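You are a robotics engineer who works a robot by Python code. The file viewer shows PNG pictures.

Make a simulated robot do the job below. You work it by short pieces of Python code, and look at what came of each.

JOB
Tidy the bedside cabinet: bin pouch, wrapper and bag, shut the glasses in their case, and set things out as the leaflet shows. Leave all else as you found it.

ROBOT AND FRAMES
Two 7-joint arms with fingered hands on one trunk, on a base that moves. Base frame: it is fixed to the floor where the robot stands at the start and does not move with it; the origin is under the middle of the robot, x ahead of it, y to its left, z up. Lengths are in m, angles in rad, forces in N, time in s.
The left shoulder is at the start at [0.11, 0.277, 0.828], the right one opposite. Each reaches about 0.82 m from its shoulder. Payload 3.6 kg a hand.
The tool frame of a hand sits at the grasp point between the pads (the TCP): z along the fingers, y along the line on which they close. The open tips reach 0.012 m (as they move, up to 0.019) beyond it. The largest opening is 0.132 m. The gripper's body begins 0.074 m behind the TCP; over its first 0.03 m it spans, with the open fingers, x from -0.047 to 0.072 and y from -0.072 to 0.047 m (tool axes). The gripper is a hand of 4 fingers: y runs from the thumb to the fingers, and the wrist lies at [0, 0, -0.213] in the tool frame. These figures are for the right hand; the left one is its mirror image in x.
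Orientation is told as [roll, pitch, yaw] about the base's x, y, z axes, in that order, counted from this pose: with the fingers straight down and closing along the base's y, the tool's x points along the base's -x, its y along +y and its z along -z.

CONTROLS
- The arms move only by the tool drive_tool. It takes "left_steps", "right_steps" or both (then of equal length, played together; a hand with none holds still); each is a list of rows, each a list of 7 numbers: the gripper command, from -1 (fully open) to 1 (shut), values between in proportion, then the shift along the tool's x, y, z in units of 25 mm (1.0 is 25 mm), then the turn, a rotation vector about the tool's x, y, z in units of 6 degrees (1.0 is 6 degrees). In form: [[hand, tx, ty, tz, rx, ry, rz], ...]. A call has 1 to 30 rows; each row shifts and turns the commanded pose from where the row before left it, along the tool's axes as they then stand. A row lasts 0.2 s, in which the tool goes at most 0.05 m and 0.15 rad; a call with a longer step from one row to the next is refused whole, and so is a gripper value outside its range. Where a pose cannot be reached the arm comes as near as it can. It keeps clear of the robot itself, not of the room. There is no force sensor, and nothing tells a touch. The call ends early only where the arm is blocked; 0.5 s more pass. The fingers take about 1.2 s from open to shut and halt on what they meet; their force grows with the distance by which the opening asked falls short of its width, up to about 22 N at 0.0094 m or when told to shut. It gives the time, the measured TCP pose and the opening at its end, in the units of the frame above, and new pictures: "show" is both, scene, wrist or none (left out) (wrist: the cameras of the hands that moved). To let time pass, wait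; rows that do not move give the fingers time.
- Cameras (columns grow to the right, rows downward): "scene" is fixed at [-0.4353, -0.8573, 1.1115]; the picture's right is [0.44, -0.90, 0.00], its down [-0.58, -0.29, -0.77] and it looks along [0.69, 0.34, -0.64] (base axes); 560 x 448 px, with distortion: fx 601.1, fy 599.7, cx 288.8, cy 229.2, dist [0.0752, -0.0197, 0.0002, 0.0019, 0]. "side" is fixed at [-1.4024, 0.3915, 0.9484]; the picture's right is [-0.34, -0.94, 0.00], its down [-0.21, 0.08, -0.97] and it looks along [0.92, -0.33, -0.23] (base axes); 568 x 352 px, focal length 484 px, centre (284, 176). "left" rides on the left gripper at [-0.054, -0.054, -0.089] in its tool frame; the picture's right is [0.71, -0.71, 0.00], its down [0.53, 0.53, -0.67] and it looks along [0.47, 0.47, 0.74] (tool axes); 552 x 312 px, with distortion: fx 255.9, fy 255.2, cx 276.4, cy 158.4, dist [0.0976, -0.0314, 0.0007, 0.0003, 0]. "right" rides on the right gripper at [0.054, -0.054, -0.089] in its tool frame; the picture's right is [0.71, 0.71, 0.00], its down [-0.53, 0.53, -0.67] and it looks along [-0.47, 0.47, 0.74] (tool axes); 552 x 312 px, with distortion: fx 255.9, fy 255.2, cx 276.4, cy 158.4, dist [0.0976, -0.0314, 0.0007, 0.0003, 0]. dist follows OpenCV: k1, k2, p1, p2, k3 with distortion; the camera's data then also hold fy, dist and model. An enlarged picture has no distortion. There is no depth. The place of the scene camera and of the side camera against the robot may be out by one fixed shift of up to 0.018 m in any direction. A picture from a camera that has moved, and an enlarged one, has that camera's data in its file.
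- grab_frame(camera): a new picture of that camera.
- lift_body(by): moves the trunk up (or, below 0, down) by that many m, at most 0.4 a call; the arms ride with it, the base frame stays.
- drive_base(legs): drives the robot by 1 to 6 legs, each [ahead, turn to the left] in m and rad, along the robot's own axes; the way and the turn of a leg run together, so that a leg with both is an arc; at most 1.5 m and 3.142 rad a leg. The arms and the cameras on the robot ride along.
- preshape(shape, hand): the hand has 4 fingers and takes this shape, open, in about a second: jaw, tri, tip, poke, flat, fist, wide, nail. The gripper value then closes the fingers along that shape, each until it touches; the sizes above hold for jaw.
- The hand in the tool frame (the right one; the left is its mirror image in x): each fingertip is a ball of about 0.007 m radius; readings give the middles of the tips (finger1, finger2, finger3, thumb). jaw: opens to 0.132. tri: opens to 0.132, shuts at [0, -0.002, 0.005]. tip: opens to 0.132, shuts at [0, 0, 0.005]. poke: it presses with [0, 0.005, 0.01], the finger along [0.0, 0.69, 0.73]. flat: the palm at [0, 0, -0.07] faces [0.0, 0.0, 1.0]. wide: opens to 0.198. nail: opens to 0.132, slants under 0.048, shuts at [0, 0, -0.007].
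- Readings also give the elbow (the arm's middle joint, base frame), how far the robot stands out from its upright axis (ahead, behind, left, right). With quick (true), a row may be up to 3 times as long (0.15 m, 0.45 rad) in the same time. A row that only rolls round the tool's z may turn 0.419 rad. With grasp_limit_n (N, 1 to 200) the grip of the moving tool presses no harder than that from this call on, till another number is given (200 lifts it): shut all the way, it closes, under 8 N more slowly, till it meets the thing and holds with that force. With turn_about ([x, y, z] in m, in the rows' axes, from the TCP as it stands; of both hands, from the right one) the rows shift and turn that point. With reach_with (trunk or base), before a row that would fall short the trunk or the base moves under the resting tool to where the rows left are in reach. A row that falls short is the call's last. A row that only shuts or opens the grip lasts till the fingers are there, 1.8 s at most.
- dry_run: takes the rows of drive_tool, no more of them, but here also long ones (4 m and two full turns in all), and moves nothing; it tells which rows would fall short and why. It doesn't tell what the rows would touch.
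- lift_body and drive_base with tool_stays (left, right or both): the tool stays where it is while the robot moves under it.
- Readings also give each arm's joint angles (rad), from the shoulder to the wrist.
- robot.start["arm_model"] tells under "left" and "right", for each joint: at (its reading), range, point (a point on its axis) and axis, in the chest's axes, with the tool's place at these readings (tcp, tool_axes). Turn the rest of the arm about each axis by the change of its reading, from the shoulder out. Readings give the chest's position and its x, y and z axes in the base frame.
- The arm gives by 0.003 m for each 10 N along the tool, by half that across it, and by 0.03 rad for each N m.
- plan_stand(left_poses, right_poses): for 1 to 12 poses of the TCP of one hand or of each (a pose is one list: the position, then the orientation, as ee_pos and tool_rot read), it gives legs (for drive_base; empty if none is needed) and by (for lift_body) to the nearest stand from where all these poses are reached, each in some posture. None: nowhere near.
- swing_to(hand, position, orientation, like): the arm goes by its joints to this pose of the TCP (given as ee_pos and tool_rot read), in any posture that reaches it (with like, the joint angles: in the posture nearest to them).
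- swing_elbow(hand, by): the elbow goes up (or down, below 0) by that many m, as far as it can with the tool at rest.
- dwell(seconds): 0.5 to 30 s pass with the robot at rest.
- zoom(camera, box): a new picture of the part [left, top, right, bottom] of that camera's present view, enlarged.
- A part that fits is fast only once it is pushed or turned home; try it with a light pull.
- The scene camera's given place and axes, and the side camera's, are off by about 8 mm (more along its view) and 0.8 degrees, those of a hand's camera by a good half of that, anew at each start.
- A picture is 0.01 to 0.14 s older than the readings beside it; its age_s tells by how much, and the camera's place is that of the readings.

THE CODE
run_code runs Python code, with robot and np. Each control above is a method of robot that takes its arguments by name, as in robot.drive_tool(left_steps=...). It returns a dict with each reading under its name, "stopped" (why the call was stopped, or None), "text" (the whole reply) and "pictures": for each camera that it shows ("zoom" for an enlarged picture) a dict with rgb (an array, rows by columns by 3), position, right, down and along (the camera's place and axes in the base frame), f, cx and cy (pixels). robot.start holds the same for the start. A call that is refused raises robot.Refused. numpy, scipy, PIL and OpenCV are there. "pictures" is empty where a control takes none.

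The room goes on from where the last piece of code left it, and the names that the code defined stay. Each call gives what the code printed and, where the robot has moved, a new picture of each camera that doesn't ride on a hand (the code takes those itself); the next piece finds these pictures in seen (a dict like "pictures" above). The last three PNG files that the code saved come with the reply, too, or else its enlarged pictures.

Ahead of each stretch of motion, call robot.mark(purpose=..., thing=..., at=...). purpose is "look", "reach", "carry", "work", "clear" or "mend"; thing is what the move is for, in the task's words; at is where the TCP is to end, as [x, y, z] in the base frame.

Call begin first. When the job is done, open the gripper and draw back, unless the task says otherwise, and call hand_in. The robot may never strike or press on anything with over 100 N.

Request:
begin()

```text
The code runs in /workdir/runs/start0.
time_s: 0.0
left_ee_pos: [0.3785, 0.1774, 0.6858]
left_tool_rot: [0.0, 0.0, 0.0]
left_grip_width: 0.1321
left_shape: jaw
left_fingertips: [[-0.0725, 0.0002, 0.0045], [0.0003, 0.0732, 0.0055], [0.0729, 0.0002, 0.0045], [-0.0003, -0.0732, 0.0057]]
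left_joint angles: [1.466, 0.955, -0.703, 2.316, -1.431, 1.946, 0.082]
left_elbow: [0.3721, 0.4445, 0.7905]
right_ee_pos: [0.3394, -0.1013, 0.6122]
right_tool_rot: [0.0, 0.002, -0.001]
right_grip_width: 0.1319
right_shape: jaw
right_fingertips: [[0.0712, -0.0004, 0.0051], [-0.0001, 0.072, 0.005], [-0.0722, 0.0008, 0.0046], [0.0006, -0.0732, 0.005]]
right_joint angles: [1.405, 0.651, -0.927, 2.339, 1.436, -1.934, 0.304]
right_elbow: [0.3944, -0.3702, 0.7275]
trunk travel left (down, up): [-0.1, 0.576]
robot x, y, heading: [0.0004, -0.0027, 0.001]
stands out: [0.46, 0.25, 0.518, 0.439]
chest position: [0.0671, 0.0, 0.8217]
chest axes: [[0.9484, 0.0, -0.3171], [0.0, 1.0, 0.0], [0.3171, 0.0, 0.9484]]
at 0 s; pictures: scene, side
```

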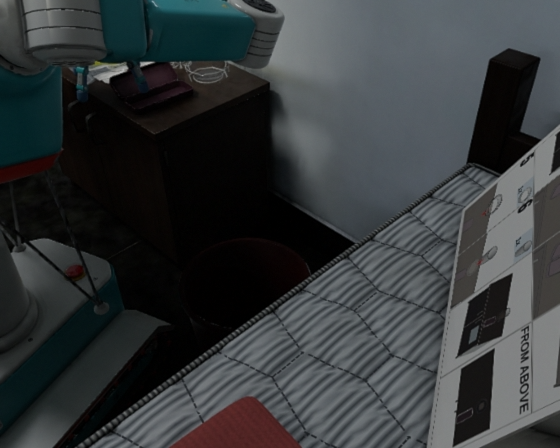

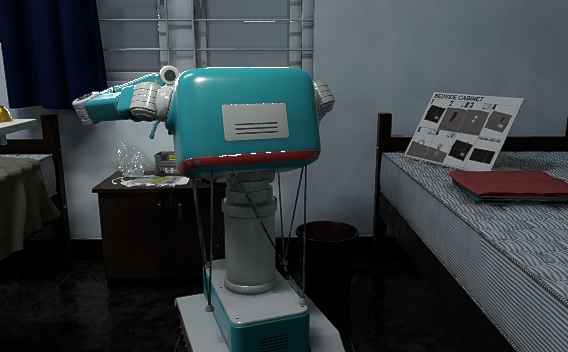

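```python
from PIL import Image
import cv2
print(robot.start.keys())
def save(p,name,scale=1,gamma=1.0):
    a=p['rgb'] if isinstance(p,dict) else p
    a=np.asarray(a)
    if gamma!=1.0: a=(255*(a/255.0)**gamma).astype(np.uint8)
    im=Image.fromarray(a)
    if scale!=1: im=im.resize((int(im.width*scale),int(im.height*scale)),Image.LANCZOS)
    im.save(name)
z=robot.zoom(camera='side',box=[400,85,530,180])
print({k:(v if k!='rgb' else v.shape) for k,v in z['pictures']['zoom'].items()})
save(z['pictures']['zoom'],'z1.png',1.5)
l=robot.grab_frame(camera='left'); r=robot.grab_frame(camera='right')
save(l['pictures']['left'],'l.png',2,0.7);save(r['pictures']['right'],'r.png',2,0.7)
print(l['text'])
print({k:(v if k!='rgb' else v.shape) for k,v in l['pictures']['left'].items()})
```

```text
dict_keys(['stopped', 'text', 'time_s', 'left_ee_pos', 'left_tool_rot', 'left_grip_width', 'left_shape', 'left_fingertips', 'left_joint angles', 'left_elbow', 'right_ee_pos', 'right_tool_rot', 'right_grip_width', 'right_shape', 'right_fingertips', 'right_joint angles', 'right_elbow', 'trunk travel left (down, up)', 'robot x, y, heading', 'stands out', 'chest position', 'chest axes', 'pictures', 'arm_model'])
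{'position': array([-1.4024,  0.3915,  0.9484]), 'right': array([-0.3421, -0.9397,  0.    ]), 'down': array([-0.2124,  0.0773, -0.9741]), 'along': array([ 0.9153, -0.3332, -0.226 ]), 'f': 1791.7, 'cx': -386.7, 'cy': 337.2, 'age_s': 0.017, 'rgb': (352, 568, 3)}
taken
{'position': array([0.4323, 0.1257, 0.7732]), 'right': array([-0.7066, -0.7076,  0.0009]), 'down': array([-0.5252,  0.5252,  0.6696]), 'along': array([-0.4743,  0.4727, -0.7428]), 'f': 255.9, 'cx': 276.4, 'cy': 158.4, 'fy': 255.2, 'dist': array([ 0.0976, -0.0314,  0.0007,  0.0003,  0.    ]), 'model': 'radial', 'age_s': 0.039, 'rgb': (312, 552, 3)}
at 0 s; pictures: z1.png, l.png, r.png
```

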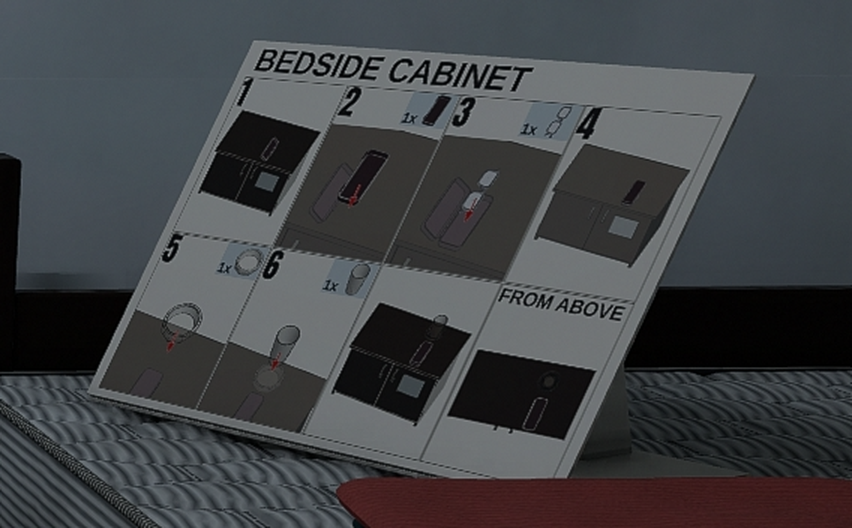

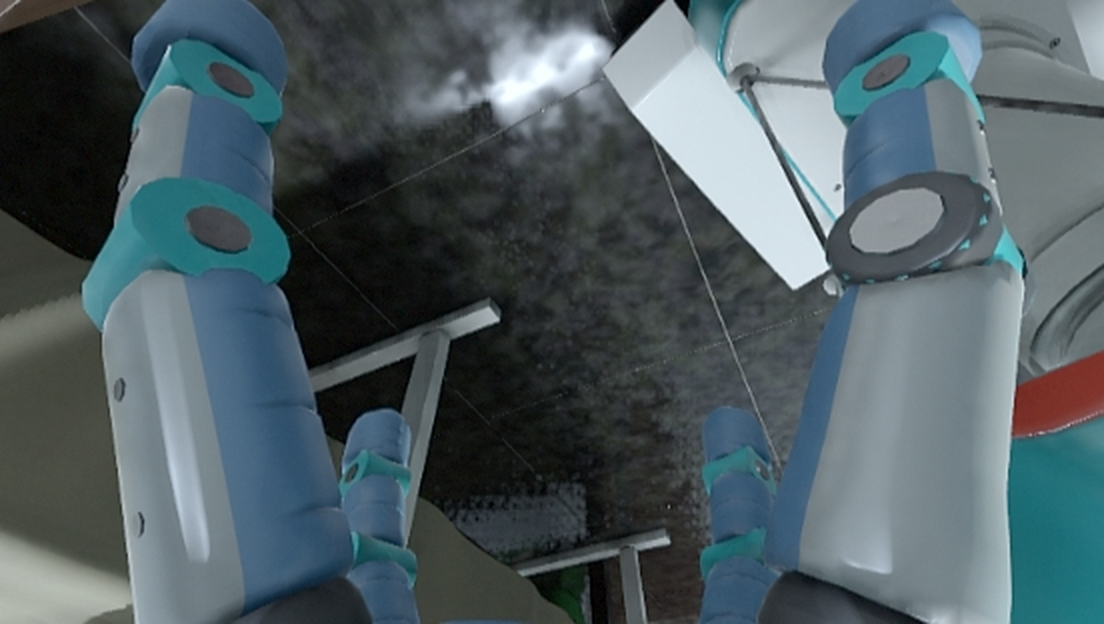

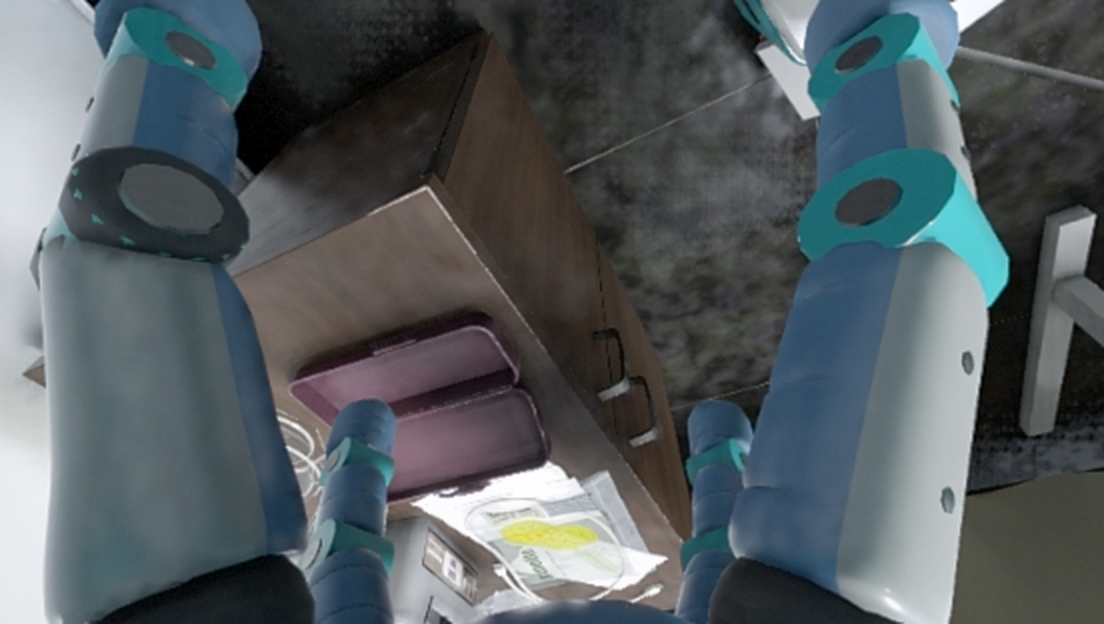

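```python
def zm(cam,box,name,scale=1.8,gamma=0.6):
    z=robot.zoom(camera=cam,box=box)['pictures']['zoom']
    save(z,name,scale,gamma); return z
zm('side',[425,95,490,135],'z1.png')
zm('side',[410,125,475,165],'z2.png')
zm('side',[448,127,508,172],'z3.png');
```

```text
at 0 s; pictures: z1.png, z2.png, z3.png
```

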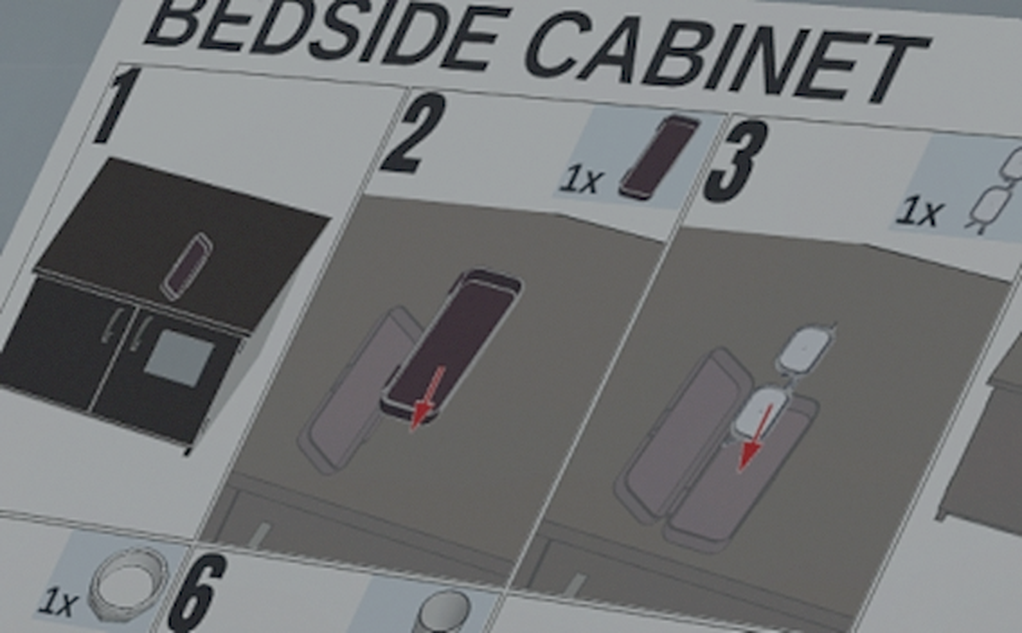

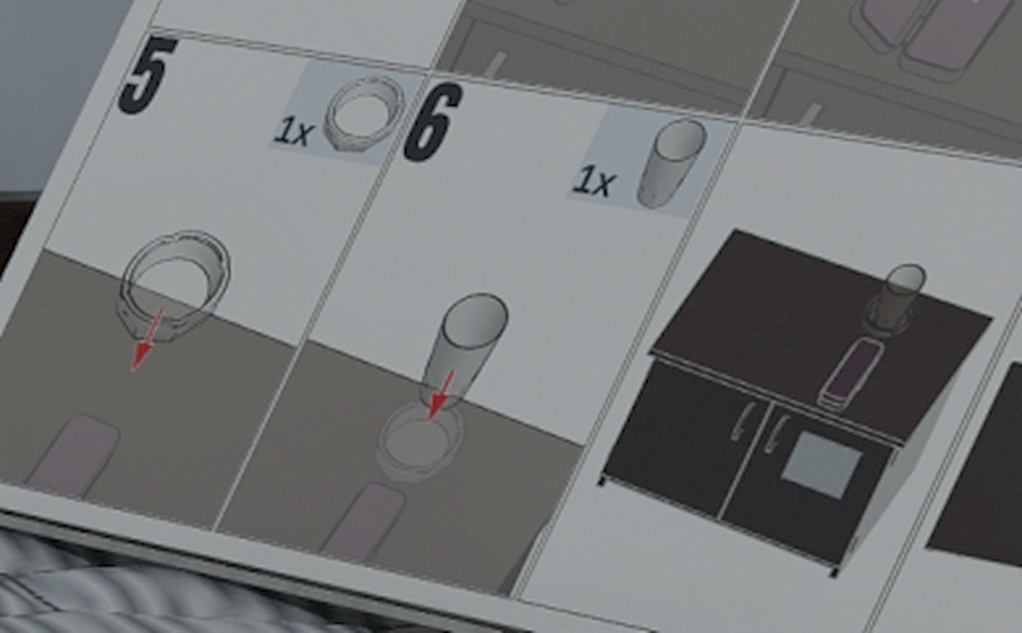

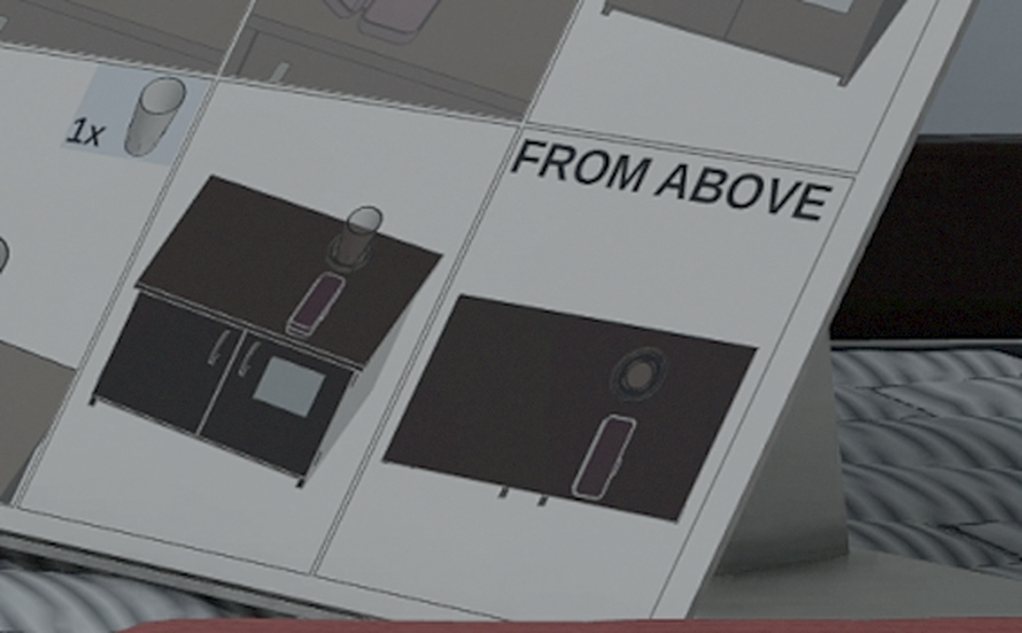

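```python
zm('side',[90,130,200,200],'z1.png')
zm('scene',[70,20,280,150],'z2.png')
zm('scene',[420,140,560,440],'z3.png');
```

```text
at 0 s; pictures: z1.png, z2.png, z3.png
```

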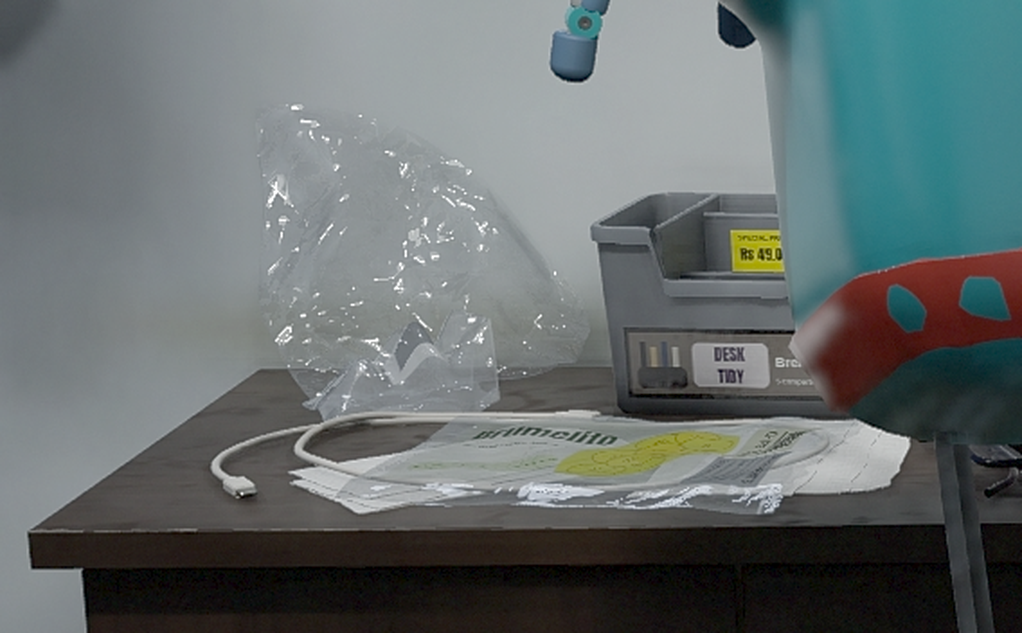

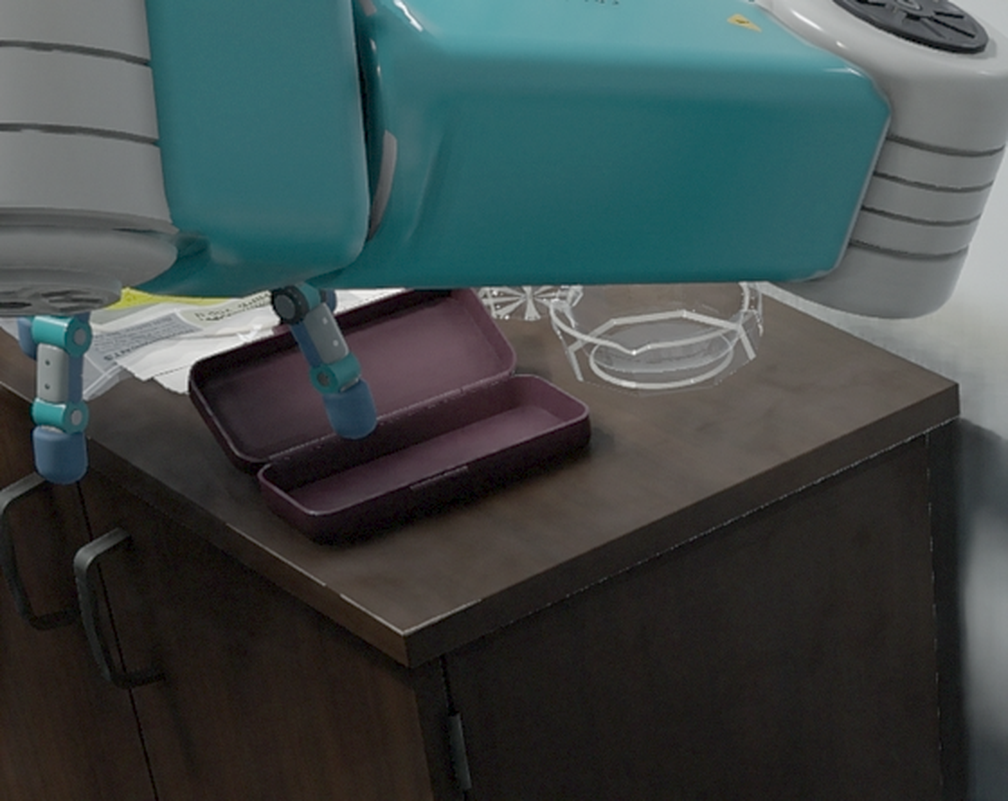

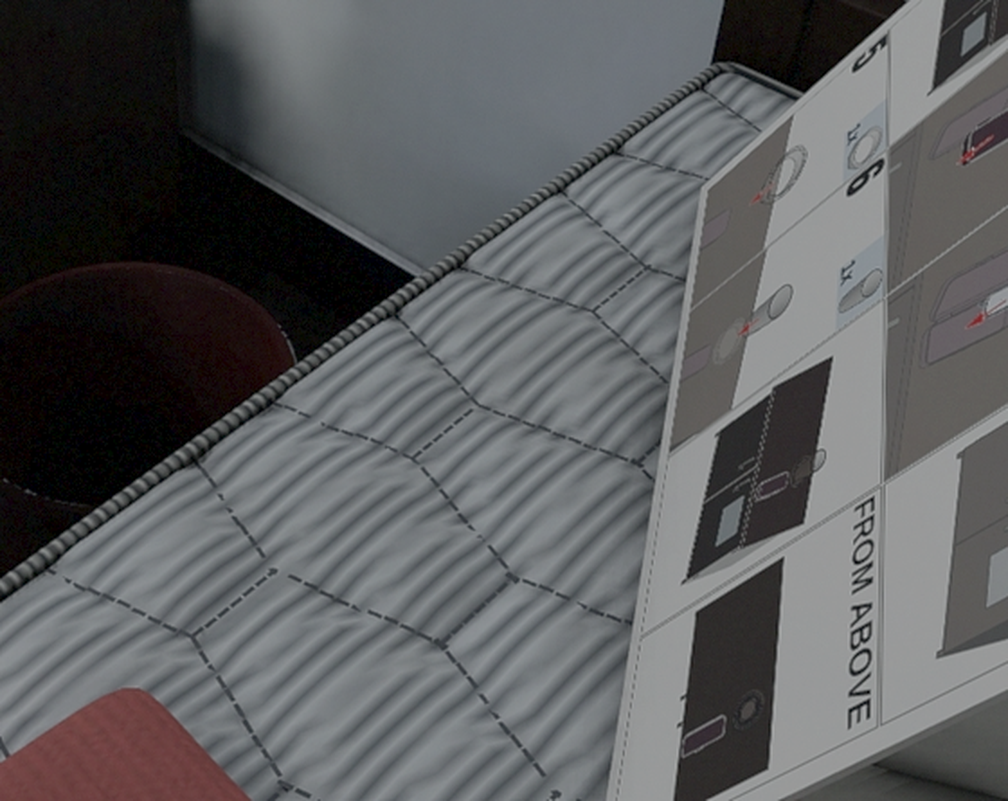

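```python
zm('side',[470,100,525,140],'z1.png')
zm('scene',[445,335,510,425],'z2.png')
zm('right',[110,140,360,312],'z3.png',gamma=1.0);
```

```text
at 0 s; pictures: z1.png, z2.png, z3.png
```

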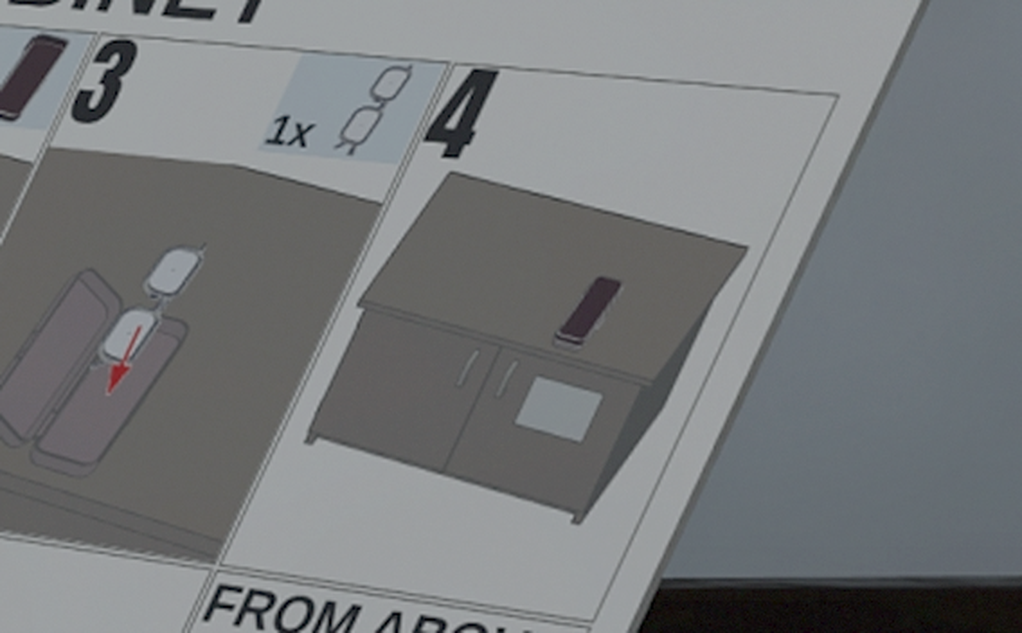

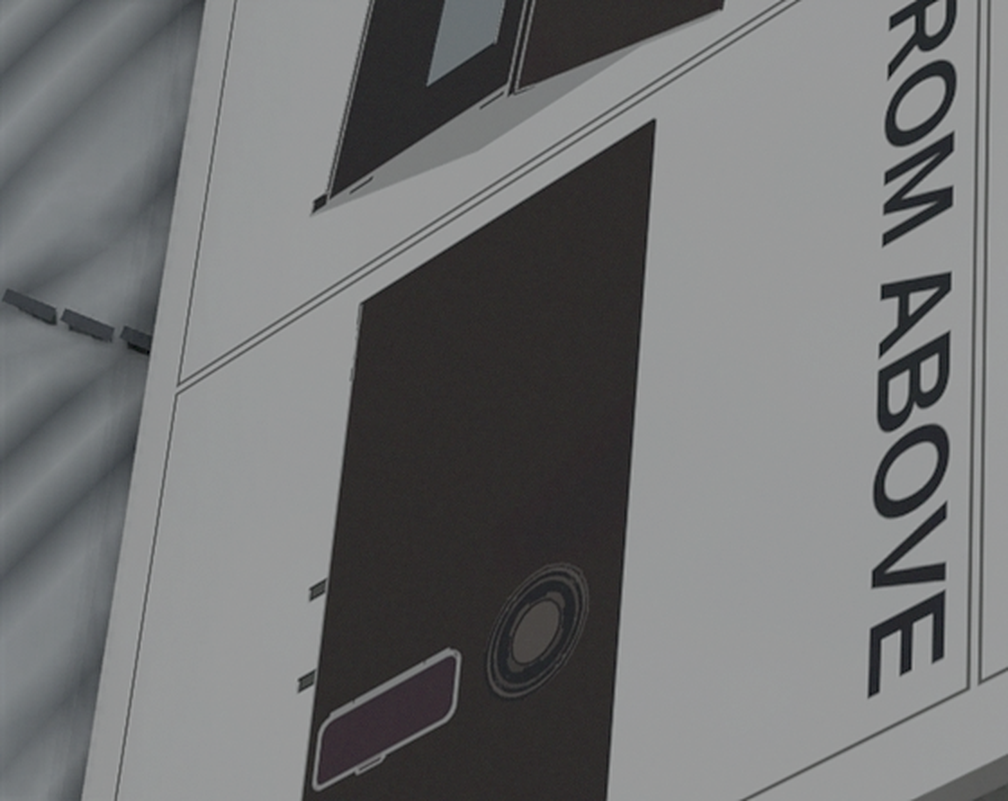

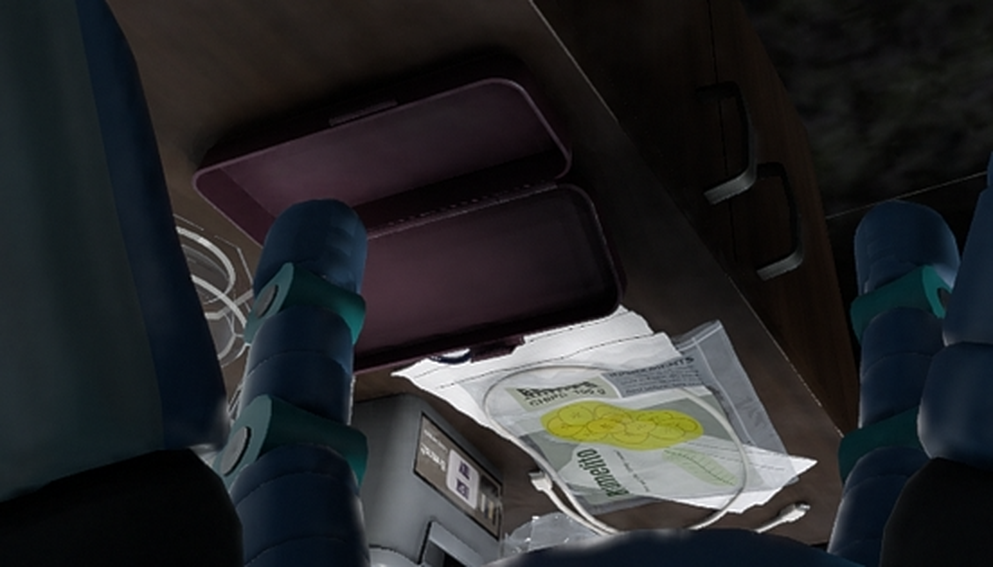

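```python
from scipy.spatial.transform import Rotation as Rot
np.set_printoptions(precision=4,suppress=True,linewidth=160)
def Kd(p):
    K=np.array([[p['f'],0,p['cx']],[0,p.get('fy',p['f']),p['cy']],[0,0,1.]])
    d=np.array(p.get('dist',np.zeros(5)),float) if p.get('dist') is not None else np.zeros(5)
    return K,d
def ray(p,u,v,s=1.0):
    K,d=Kd(p)
    if s!=1: u=(u+0.5)/s-0.5; v=(v+0.5)/s-0.5
    n=cv2.undistortPoints(np.array([[[u,v]]],float),K,d)[0,0]
    r=n[0]*np.array(p['right'])+n[1]*np.array(p['down'])+np.array(p['along'])
    return np.array(p['position'],float),r/np.linalg.norm(r)
def onz(p,u,v,z,s=1.0):
    o,r=ray(p,u,v,s); return o+r*(z-o[2])/r[2]
def tri(*rs):
    A=np.zeros((3,3));b=np.zeros(3)
    for o,r in rs:
        M=np.eye(3)-np.outer(r,r);A+=M;b+=M@o
    x=np.linalg.solve(A,b)
    return x,[float(np.linalg.norm(np.cross(x-o,r))) for o,r in rs]
def proj(p,X,s=1.0):
    K,d=Kd(p);X=np.atleast_2d(X)-np.array(p['position'])
    c=np.stack([X@np.array(p['right']),X@np.array(p['down']),X@np.array(p['along'])],1)
    uv=cv2.projectPoints(c.reshape(-1,1,3),np.zeros(3),np.zeros(3),K,d)[0].reshape(-1,2)
    return (uv+0.5)*s-0.5
Zs=robot.zoom(camera='scene',box=[70,20,280,150])['pictures']['zoom']
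Zd=robot.zoom(camera='side',box=[90,130,200,200])['pictures']['zoom']
Zr=robot.zoom(camera='right',box=[110,140,360,312])['pictures']['zoom']
R0=r['pictures']['right']
print(tri(ray(Zs,408,634,1.8),ray(R0,428,186,2)))
print(tri(ray(Zs,959,384,1.8),ray(R0,24,375,2)))
for zt in (0.42,0.44,0.46):
    print(zt,onz(Zs,408,634,zt,1.8),onz(Zs,959,384,zt,1.8),onz(Zd,29,531,zt,1.8),onz(Zd,258,370,zt,1.8))
zm('side',[280,205,380,300],'z1.png',gamma=0.5)
zm('scene',[160,220,330,350],'z2.png',gamma=0.45)
zm('side',[0,80,330,352],'z3.png',gamma=0.5);
```

```text
(array([ 0.4309, -0.1093,  0.442 ]), [0.0029234799086261575, 0.002923479908625956])
(array([ 0.7527, -0.2161,  0.4416]), [0.0015245335659219655, 0.001524533565922008])
0.42 [ 0.4627 -0.0855  0.42  ] [ 0.7943 -0.194   0.42  ] [0.7955 0.4809 0.42  ] [1.136  0.3683 0.42  ]
0.44 [ 0.4368 -0.1079  0.44  ] [ 0.7588 -0.2132  0.44  ] [0.7123 0.4776 0.44  ] [1.04   0.3692 0.44  ]
0.46 [ 0.4108 -0.1302  0.46  ] [ 0.7232 -0.2324  0.46  ] [0.6291 0.4742 0.46  ] [0.9439 0.3701 0.46  ]
at 0 s; pictures: z1.png, z2.png, z3.png
```

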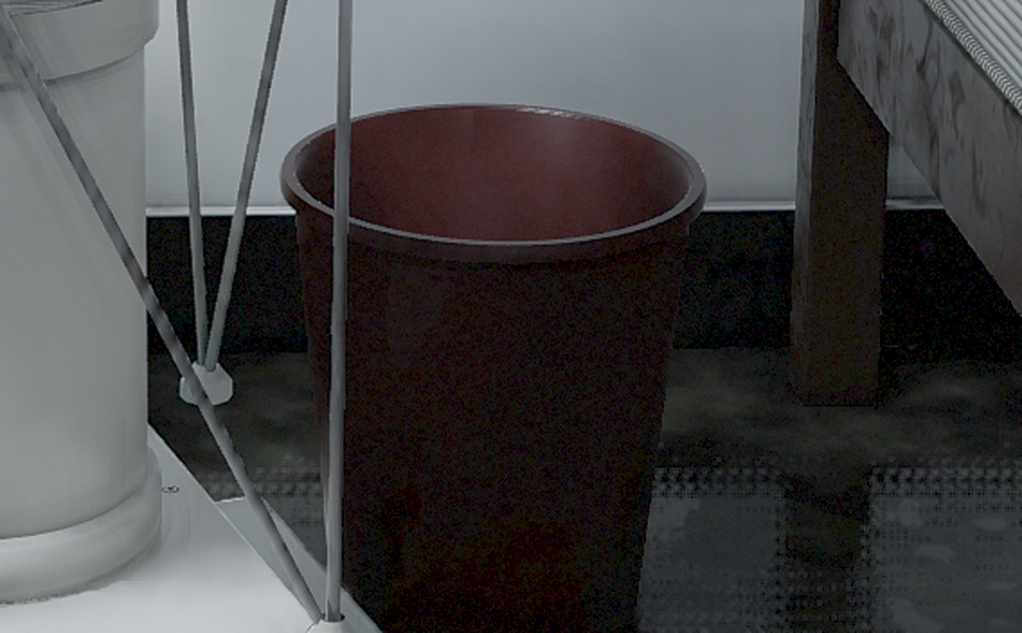

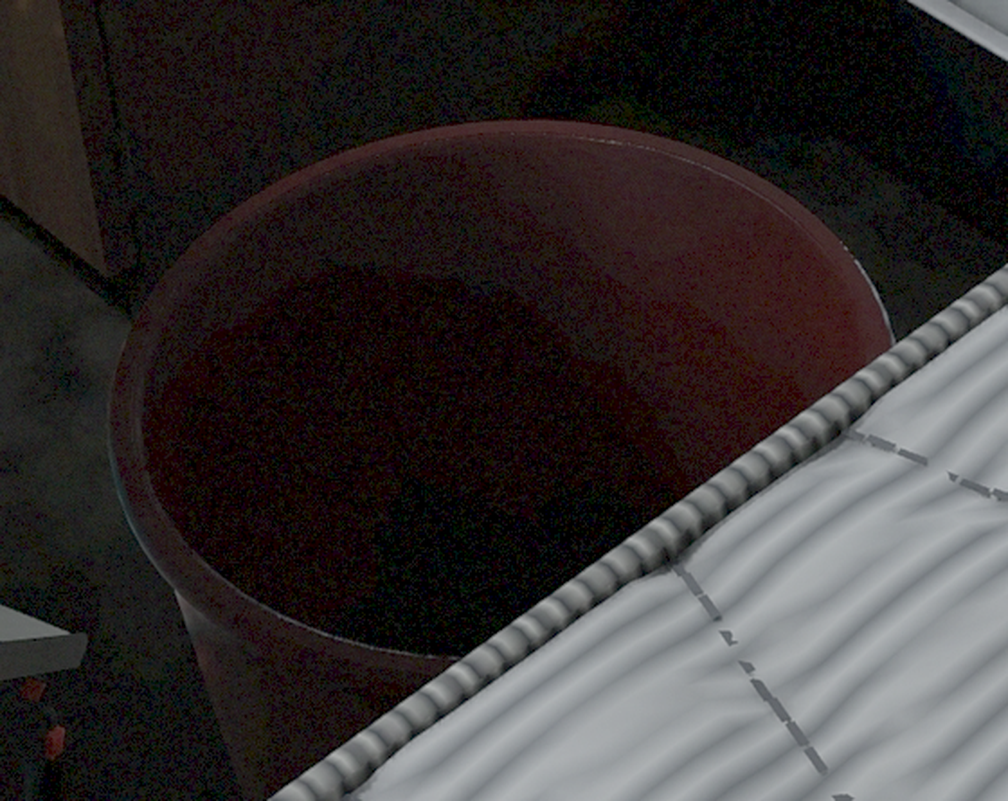

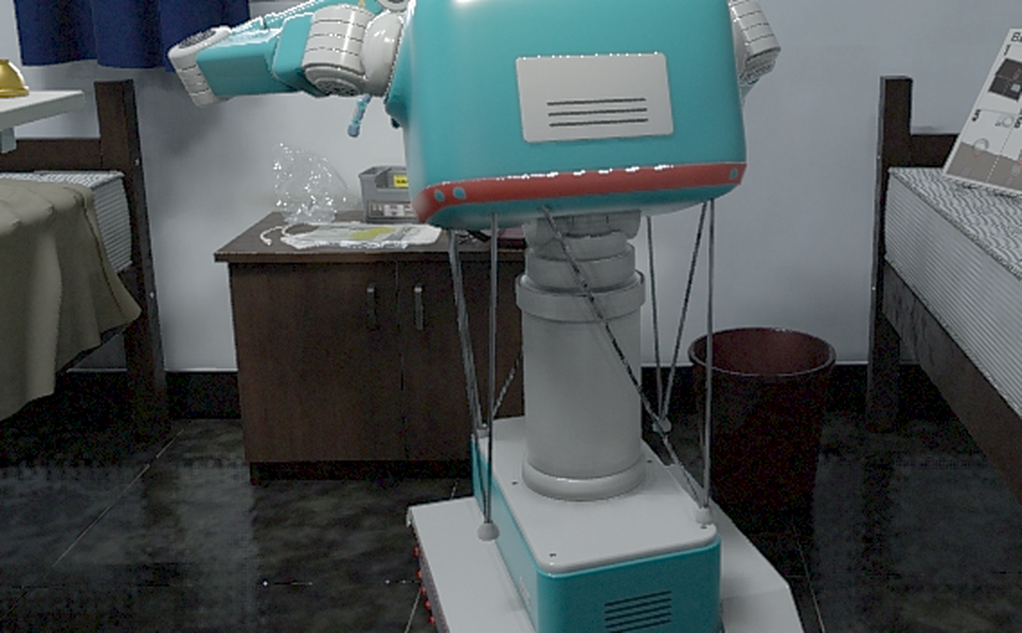

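```python
ZL=zm('scene',[435,340,515,448],'z1.png',scale=2.2,gamma=0.5)
import json
print(robot.start['arm_model'])
```

```text
{'left': {'at': [1.46625, 0.95435, -0.70337, 2.31535, -1.43152, 1.94674, 0.08203], 'range': [[-1.15192, 2.96706], [-0.40143, 2.56563], [-2.56563, 2.56563], [0.03491, 2.51327], [-2.86234, 2.86234], [-2.00713, 2.00713], [-3.00197, 3.00197]], 'point': [[0.0186, 0.2146, 0.0012], [0.0385, 0.2773, 0.0184], [0.1124, 0.334, 0.0279], [0.2984, 0.4459, 0.0657], [0.3073, 0.3595, 0.1083], [0.2703, 0.178, 0.1718], [0.2878, 0.178, 0.1196]], 'axis': [[0.0004, -0.9553, -0.2955], [0.1033, -0.2939, 0.9502], [-0.789, -0.6059, -0.1017], [0.3951, -0.3737, -0.8392], [0.1886, 0.9271, -0.324], [0.9452, -0.0818, 0.3161], [-0.3171, -0.0001, 0.9484]], 'slides': [False, False, False, False, False, False, False], 'tcp': [0.3378, 0.178, -0.0301], 'tool_axes': [[-0.9484, -0.0002, -0.3171], [-0.0002, 1.0, 0.0], [0.3171, 0.0001, -0.9484]]}, 'right': {'at': [1.40482, 0.65048, -0.92694, 2.33892, 1.43571, -1.93417, 0.30316], 'range': [[-1.15192, 2.96706], [-0.40143, 2.56563], [-2.56563, 2.56563], [0.03491, 2.51327], [-2.86234, 2.86234], [-2.00713, 2.00713], [-3.00197, 3.00197]], 'point': [[0.0186, -0.2146, 0.0012], [0.0384, -0.2777, 0.0173], [0.1251, -0.3127, 0.013], [0.3382, -0.3687, 0.0118], [0.3303, -0.2765, 0.0398], [0.2563, -0.1018, 0.0883], [0.2738, -0.1018, 0.0362]], 'axis': [[-0.0003, -0.9553, 0.2955], [-0.1641, -0.2914, -0.9424], [0.9264, -0.3739, -0.0456], [-0.0723, -0.2954, 0.9526], [-0.3778, 0.8921, 0.248], [0.9049, 0.299, 0.3027], [0.3173, -0.0003, -0.9483]], 'slides': [False, False, False, False, False, False, False], 'tcp': [0.3239, -0.1019, -0.1135], 'tool_axes': [[-0.9483, -0.0006, -0.3173], [-0.0005, 1.0, -0.0005], [0.3173, -0.0003, -0.9483]]}}
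at 0 s; pictures: z1.png
```

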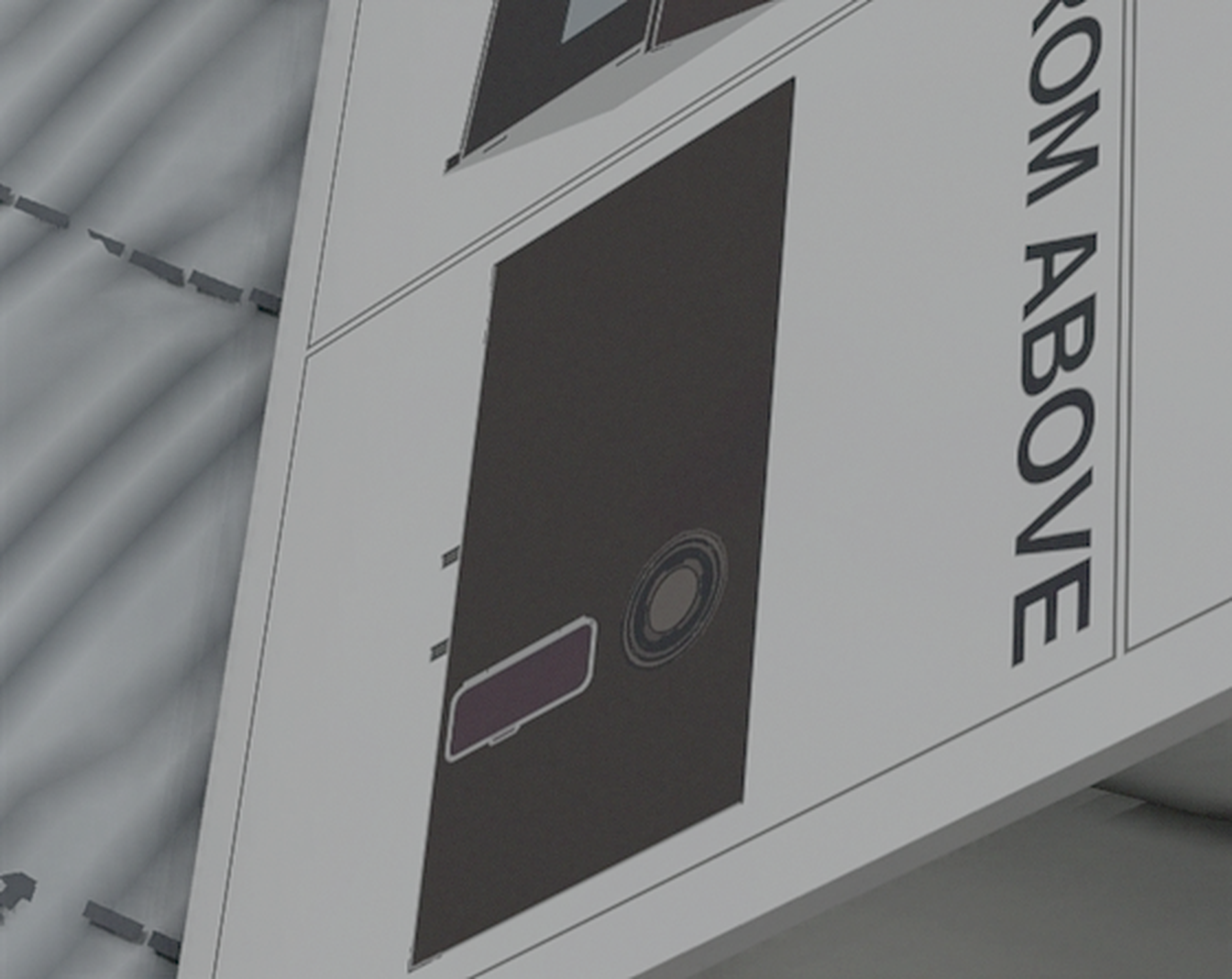

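```python
# cabinet coords: a = from the right edge to the left (fraction), b = from the front edge to the back
src=np.float32([[413,967],[743,801],[795,77],[496,265]])
dst=np.float32([[0,0],[0,1],[1,1],[1,0]])
H=cv2.getPerspectiveTransform(src,dst)
pts=np.float32([[675,597],[444,766],[594,686],[599,613],[450,693],[450,557],[438,651],[625,625],[726,565],[700,530],[648,667]])
print(cv2.perspectiveTransform(pts[None],H)[0])
ZT=0.442
C0=np.array([0.433,-0.110,ZT]); ang=np.arctan2(-0.1068,0.3218)
eb=np.array([np.cos(ang),np.sin(ang),0]); ea=np.array([-np.sin(ang),np.cos(ang),0])
def cab(X): X=np.array(X)-C0; return np.array([X@ea,X@eb,X[2]])
def uncab(a,b,h=0): return C0+a*ea+b*eb+np.array([0,0,h])
print(np.degrees(ang))
for n,(u,v),h in [('FR',(408,634),0),('BR',(959,384),0),('front edge',(90,437),0),('back edge',(770,292),0),('case fr',(305,520),0.02),('case fl',(255,470),0.02),('case br',(597,412),.02),('case bl',(540,372),0.02),('dish',(662,355),0.005),('tumb',(528,300),0.005),('handle',(88,545),-0.04)]:
    print(n,cab(onz(Zs,u,v,ZT+h,1.8)))
print(tri(ray(Zs,85,550,1.8),ray(Zr,760,185,1.8)))
```

```text
[[ 0.3213  0.7422]
 [ 0.2591  0.0255]
 [ 0.258   0.5061]
 [ 0.3579  0.4994]
 [ 0.3612  0.0164]
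 [ 0.5679 -0.042 ]
 [ 0.434  -0.0446]
 [ 0.3203  0.5888]
 [ 0.327   0.895 ]
 [ 0.3966  0.8042]
 [ 0.244   0.6752]]
-18.3601362452946
FR [ 0.0003  0.0011 -0.    ]
BR [ 0.0017  0.3389 -0.    ]
front edge [ 0.2624  0.0007 -0.    ]
back edge [ 0.1503  0.3424 -0.    ]
case fr [0.0855 0.0091 0.02  ]
case fl [0.1419 0.0197 0.02  ]
case br [0.0747 0.1682 0.02  ]
case bl [0.128 0.175 0.02 ]
dish [0.1248 0.2481 0.005 ]
tumb [0.2248 0.2396 0.005 ]
handle [ 0.2385 -0.0245 -0.04  ]
(array([0.4937, 0.1457, 0.3924]), [0.007456311230936538, 0.007456311230936392])
at 0 s; pictures: none, as the robot has not moved
```

```python
L0=l['pictures']['left']
S0=robot.grab_frame(camera='scene')['pictures']['scene']; D0=robot.grab_frame(camera='side')['pictures']['side']
save(S0,'s.png',2,0.5); save(D0,'d.png',2,0.6)
for n,(u,v) in dict(t1=(492,305),t2=(315,380),t3=(668,537),t4=(520,570)).items(): print(n,onz(L0,u,v,0.03,2))
for z in (0.1,0.15,0.2,0.25):
    print(z,[onz(L0,u,v,z,2)[:2] for u,v in [(605,68),(670,0),(793,290),(695,45)]],onz(S0,170,326,z)[:2],onz(S0,128,311,z)[:2],onz(R0,800,120,z,2)[:2])
Zb1=robot.zoom(camera='side',box=[280,205,380,300])['pictures']['zoom']
Zb2=robot.zoom(camera='scene',box=[160,220,330,350])['pictures']['zoom']
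def fitc(P):
    P=np.array(P)[:,:2];A=np.c_[2*P,np.ones(len(P))];s=np.linalg.lstsq(A,(P**2).sum(1),rcond=None)[0];R=np.sqrt(s[2]+s[:2]@s[:2]);return s[:2],R,np.std(np.linalg.norm(P-s[:2],axis=1))
for z in (0.24,0.27,0.3,0.33):
    print(z,fitc([onz(Zb2,u,v,z,1.8) for u,v in [(110,430),(160,280),(300,170),(520,120),(720,158),(850,250),(892,335)]]),fitc([onz(Zb1,u,v,z,1.8) for u,v in [(281,175),(350,119),(490,104),(640,127),(706,180),(650,228),(500,246),(370,228)]]))
```

```text
t1 [0.063 0.659 0.03 ]
t2 [0.1913 1.089  0.03  ]
t3 [-0.9407  0.9953  0.03  ]
t4 [-0.7813  1.4964  0.03  ]
0.1 [array([0.2469, 0.2215]), array([0.2477, 0.1262]), array([-0.2353,  0.2297]), array([0.1902, 0.1319])] [ 0.2312 -0.2366] [ 0.2263 -0.127 ] [0.2503 0.2106]
0.15 [array([0.2607, 0.2144]), array([0.2614, 0.1262]), array([-0.1858,  0.2219]), array([0.2082, 0.1314])] [ 0.1982 -0.2673] [ 0.1936 -0.1631] [0.2531 0.1801]
0.2 [array([0.2744, 0.2073]), array([0.2751, 0.1261]), array([-0.1362,  0.2142]), array([0.2262, 0.131 ])] [ 0.1653 -0.298 ] [ 0.1609 -0.1992] [0.256  0.1496]
0.25 [array([0.2882, 0.2002]), array([0.2888, 0.1261]), array([-0.0866,  0.2065]), array([0.2441, 0.1305])] [ 0.1324 -0.3286] [ 0.1282 -0.2353] [0.2589 0.1191]
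0.24 (array([ 0.3062, -0.3908]), np.float64(0.13506659970816176), np.float64(0.00029570392335339946)) (array([ 0.4137, -0.4704]), np.float64(0.13813493972670218), np.float64(0.0007003673622026001))
0.27 (array([ 0.2807, -0.4068]), np.float64(0.13041714705039506), np.float64(0.00028552478657698264)) (array([ 0.3367, -0.4339]), np.float64(0.13228506932607906), np.float64(0.0006707075360222985))
0.3 (array([ 0.2552, -0.4229]), np.float64(0.12576769439262628), np.float64(0.0002753456498006347)) (array([ 0.2598, -0.3974]), np.float64(0.12643519892545696), np.float64(0.0006410477098420947))
0.33 (array([ 0.2297, -0.439 ]), np.float64(0.12111824173485845), np.float64(0.0002651665130242712)) (array([ 0.1829, -0.3609]), np.float64(0.12058532852483467), np.float64(0.0006113878836618344))
at 0 s; pictures: s.png, d.png
```

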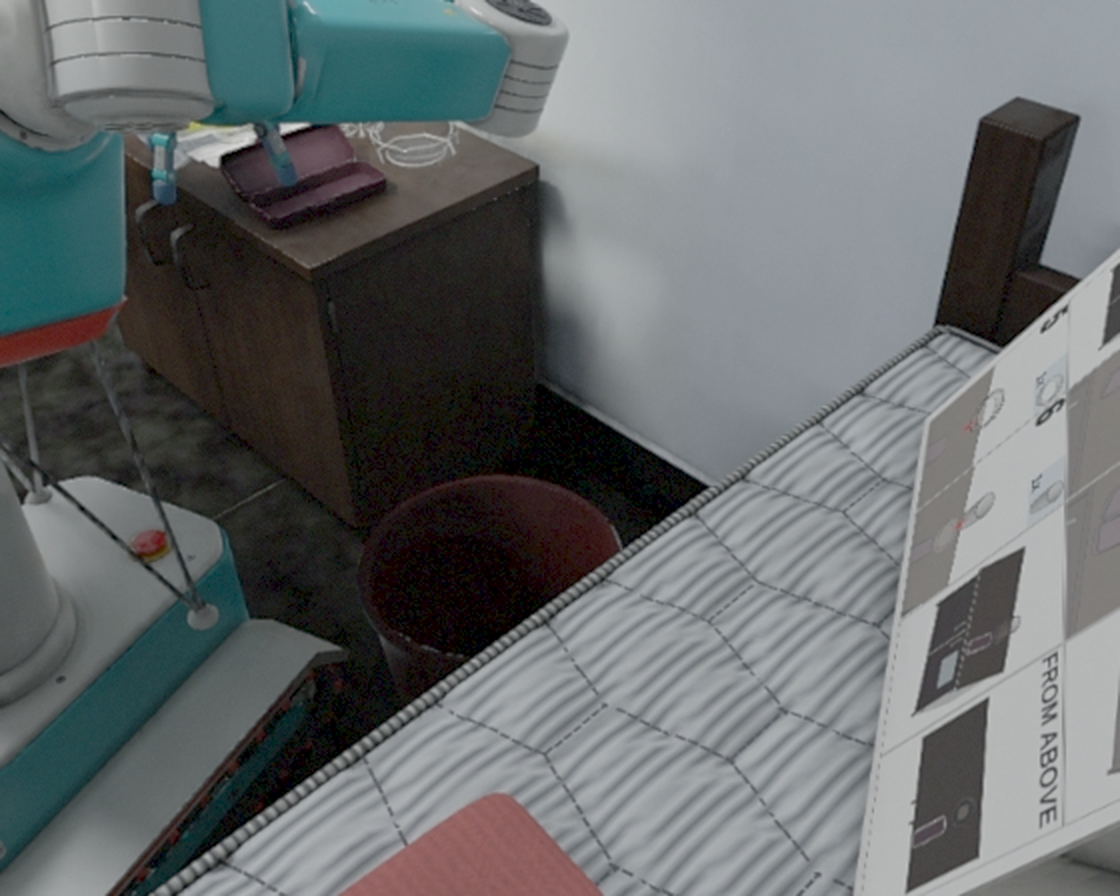

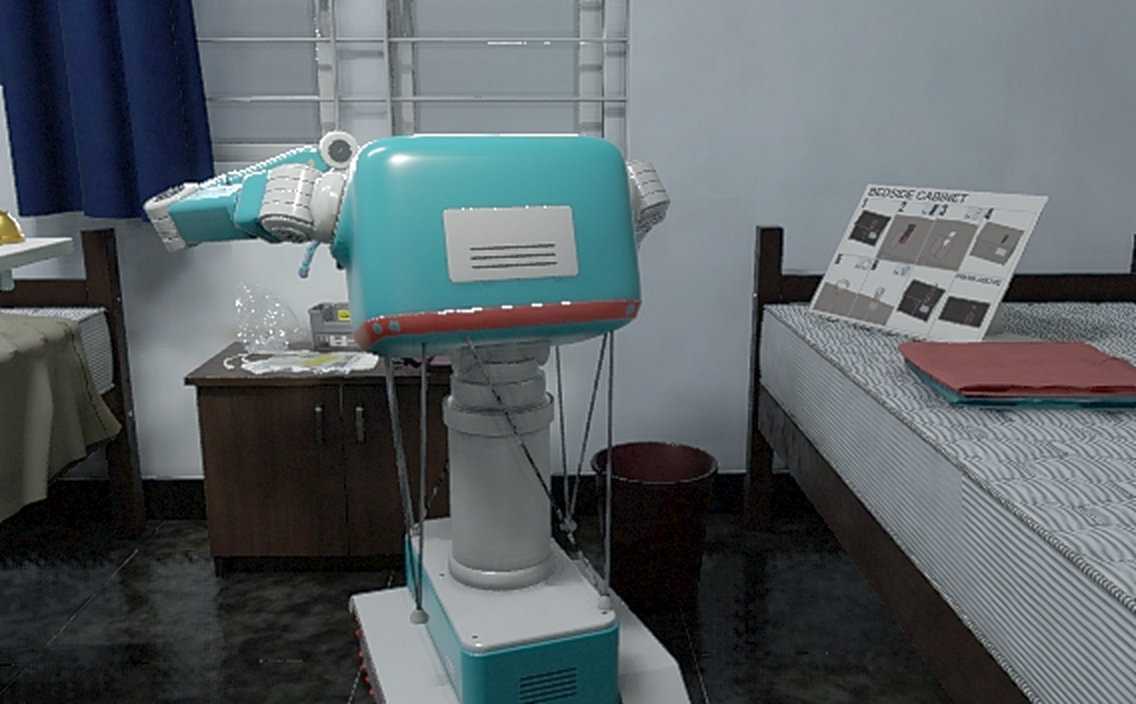

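```python
RB=np.diag([-1.,1,-1])
def RM(rpy): return Rot.from_euler('xyz',rpy).as_matrix()@RB
def RPY(R): return Rot.from_matrix(R@RB.T).as_euler('xyz')
def tilt(yaw,az,t):
    # yaw first, then lean the fingers by t toward azimuth az (degrees)
    az=np.radians(az); ax=np.array([np.sin(az),-np.cos(az),0])
    return Rot.from_rotvec(ax*np.radians(t)).as_matrix()@RM([0,0,np.radians(yaw)])
def pose(p,R): return [float(x) for x in list(p)+list(RPY(R))]
print(tilt(0,0,30)[:,2])
for name,ps in dict(
  pouch=[pose([0.65,0.22,0.45],tilt(0,0,0))],
  pouch_bin=[pose([0.65,0.22,0.45],tilt(0,0,0)),pose([0.265,-0.415,0.42],tilt(-30,0,0))],
  bag=[pose([0.82,0.28,0.53],tilt(0,40,60))],
  dish=[pose([0.72,-0.05,0.46],tilt(0,0,0))],
  case=[pose([0.60,0.05,0.45],tilt(0,0,0))],
  ).items():
    try:
        o=robot.plan_stand(right_poses=ps); print(name,o['text'])
    except Exception as e: print(name,e)
```

```text
[ 0.5    0.    -0.866]
pouch legs: [[0.0, 0.785], [0.2121, 0.0], [0.0, -0.524]]
by: 0.0
pouch_bin legs: [[0.0, 0.785], [0.2121, 0.0], [0.0, -0.524]]
by: 0.0
bag legs: [[0.0, 0.785], [0.2121, 0.0], [0.0, -0.524]]
by: 0.0
dish legs: [[0.0, 0.464], [0.1677, 0.0], [0.0, -0.464]]
by: -0.1
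case legs: [[0.0, 0.785], [0.1061, 0.0], [0.0, -0.785]]
by: -0.1
at 0 s; pictures: scene, side
```

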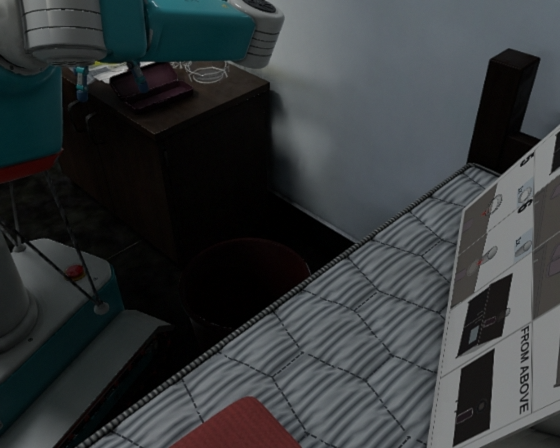

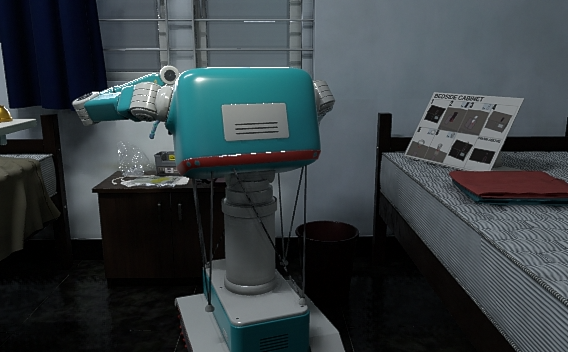

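```python
from scipy.optimize import least_squares
AM=robot.start['arm_model']
st=dict(robot.start)
def upd(o):
    for k,v in o.items():
        if k not in('pictures','text'): st[k]=v
    return o
def chest(base=None,dz=0):
    p=np.array(st['chest position'],float);A=np.array(st['chest axes'],float).T
    if base is not None:
        x,y,h=st['robot x, y, heading'];Ri=Rot.from_euler('z',-h).as_matrix()
        p=Ri@(p-[x,y,0]);A=Ri@A
        Rn=Rot.from_euler('z',base[2]).as_matrix();p=Rn@p+[base[0],base[1],0];A=Rn@A
    return p+[0,0,dz],A
def fk(hand,q,ch=None):
    m=AM[hand];R=np.eye(3);t=np.zeros(3);pts=[]
    for i in range(7):
        p=np.array(m['point'][i]);pts.append(R@p+t)
        ax=np.array(m['axis'][i]);Ri=cv2.Rodrigues(ax/np.linalg.norm(ax)*(q[i]-m['at'][i]))[0]
        t=t+R@(p-Ri@p);R=R@Ri
    cp,A=ch if ch is not None else chest()
    return A@(R@np.array(m['tcp'])+t)+cp, A@R@np.array(m['tool_axes']).T, np.array(pts)@A.T+cp
def ik(hand,p,R,q0,ch=None,elbow=None,w=0.003):
    lo,hi=np.array(AM[hand]['range']).T; lo=lo+0.03;hi=hi-0.03
    q0=np.clip(q0,lo+1e-3,hi-1e-3); ch=ch if ch is not None else chest()
    def f(q):
        P,Rr,pts=fk(hand,q,ch)
        e=[(P-p),0.3*cv2.Rodrigues(Rr@R.T)[0].ravel(),w*(q-q0)]
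        if elbow is not None: e.append(0.03*(pts[3]-elbow))
        return np.concatenate(e)
    s=least_squares(f,q0,bounds=(lo,hi));P,Rr,pts=fk(hand,s.x,ch)
    return s.x,np.linalg.norm(P-p),np.linalg.norm(cv2.Rodrigues(Rr@R.T)[0]),pts[3]
print(fk('left',st['left_joint angles'])[0],fk('right',st['right_joint angles'])[0])
Zt=zm('side',[0,90,80,170],'z1.png',gamma=0.7)
post=onz(L0,433,338,0.03,2);print('post',post,cab(post),proj(D0,post+[0,0,0.7]),proj(D0,post+[0,0,0.3]))
o,d=ray(D0,36,119.5)
for t in (1.5,1.6,1.7,1.8): print(o+t*d,cab(o+t*d))
qr=st['right_joint angles']
for base in [(0.15,0,0),(0.15,0.07,0),(0.16,0.12,0),(0.15,0.15,0.15)]:
    ch=chest(base,-0.05)
    print(base,[ '%.3f'%ik('right',np.array(p),R,qr,ch)[1] for p,R in [([0.65,0.22,0.45],tilt(0,0,0)),([0.66,0.30,0.45],tilt(0,0,0)),([0.82,0.28,0.53],tilt(0,40,60)),([0.72,0.03,0.52],tilt(0,0,0)),([0.265,-0.415,0.42],tilt(-30,0,0))]])
```

```text
[0.3778 0.178  0.6861] [ 0.3383 -0.102   0.6114]
post [0.0895 0.81   0.03  ] [ 0.765  -0.6158 -0.412 ] [[-58.6446 148.7813]] [[-35.9664 288.5404]]
[0.0786 0.5769 0.7994] [ 0.5403 -0.5527  0.3574]
[0.1774 0.5893 0.7895] [ 0.5832 -0.4629  0.3475]
[0.2761 0.6016 0.7796] [ 0.626  -0.3731  0.3376]
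[0.3748 0.614  0.7697] [ 0.6688 -0.2833  0.3277]
(0.15, 0, 0) ['0.026', '0.075', '0.017', '0.000', '0.033']
(0.15, 0.07, 0) ['0.000', '0.035', '0.000', '0.000', '0.000']
(0.16, 0.12, 0) ['0.000', '0.005', '0.000', '0.000', '0.000']
(0.15, 0.15, 0.15) ['0.000', '0.000', '0.000', '0.000', '0.001']
at 0 s; pictures: z1.png
```

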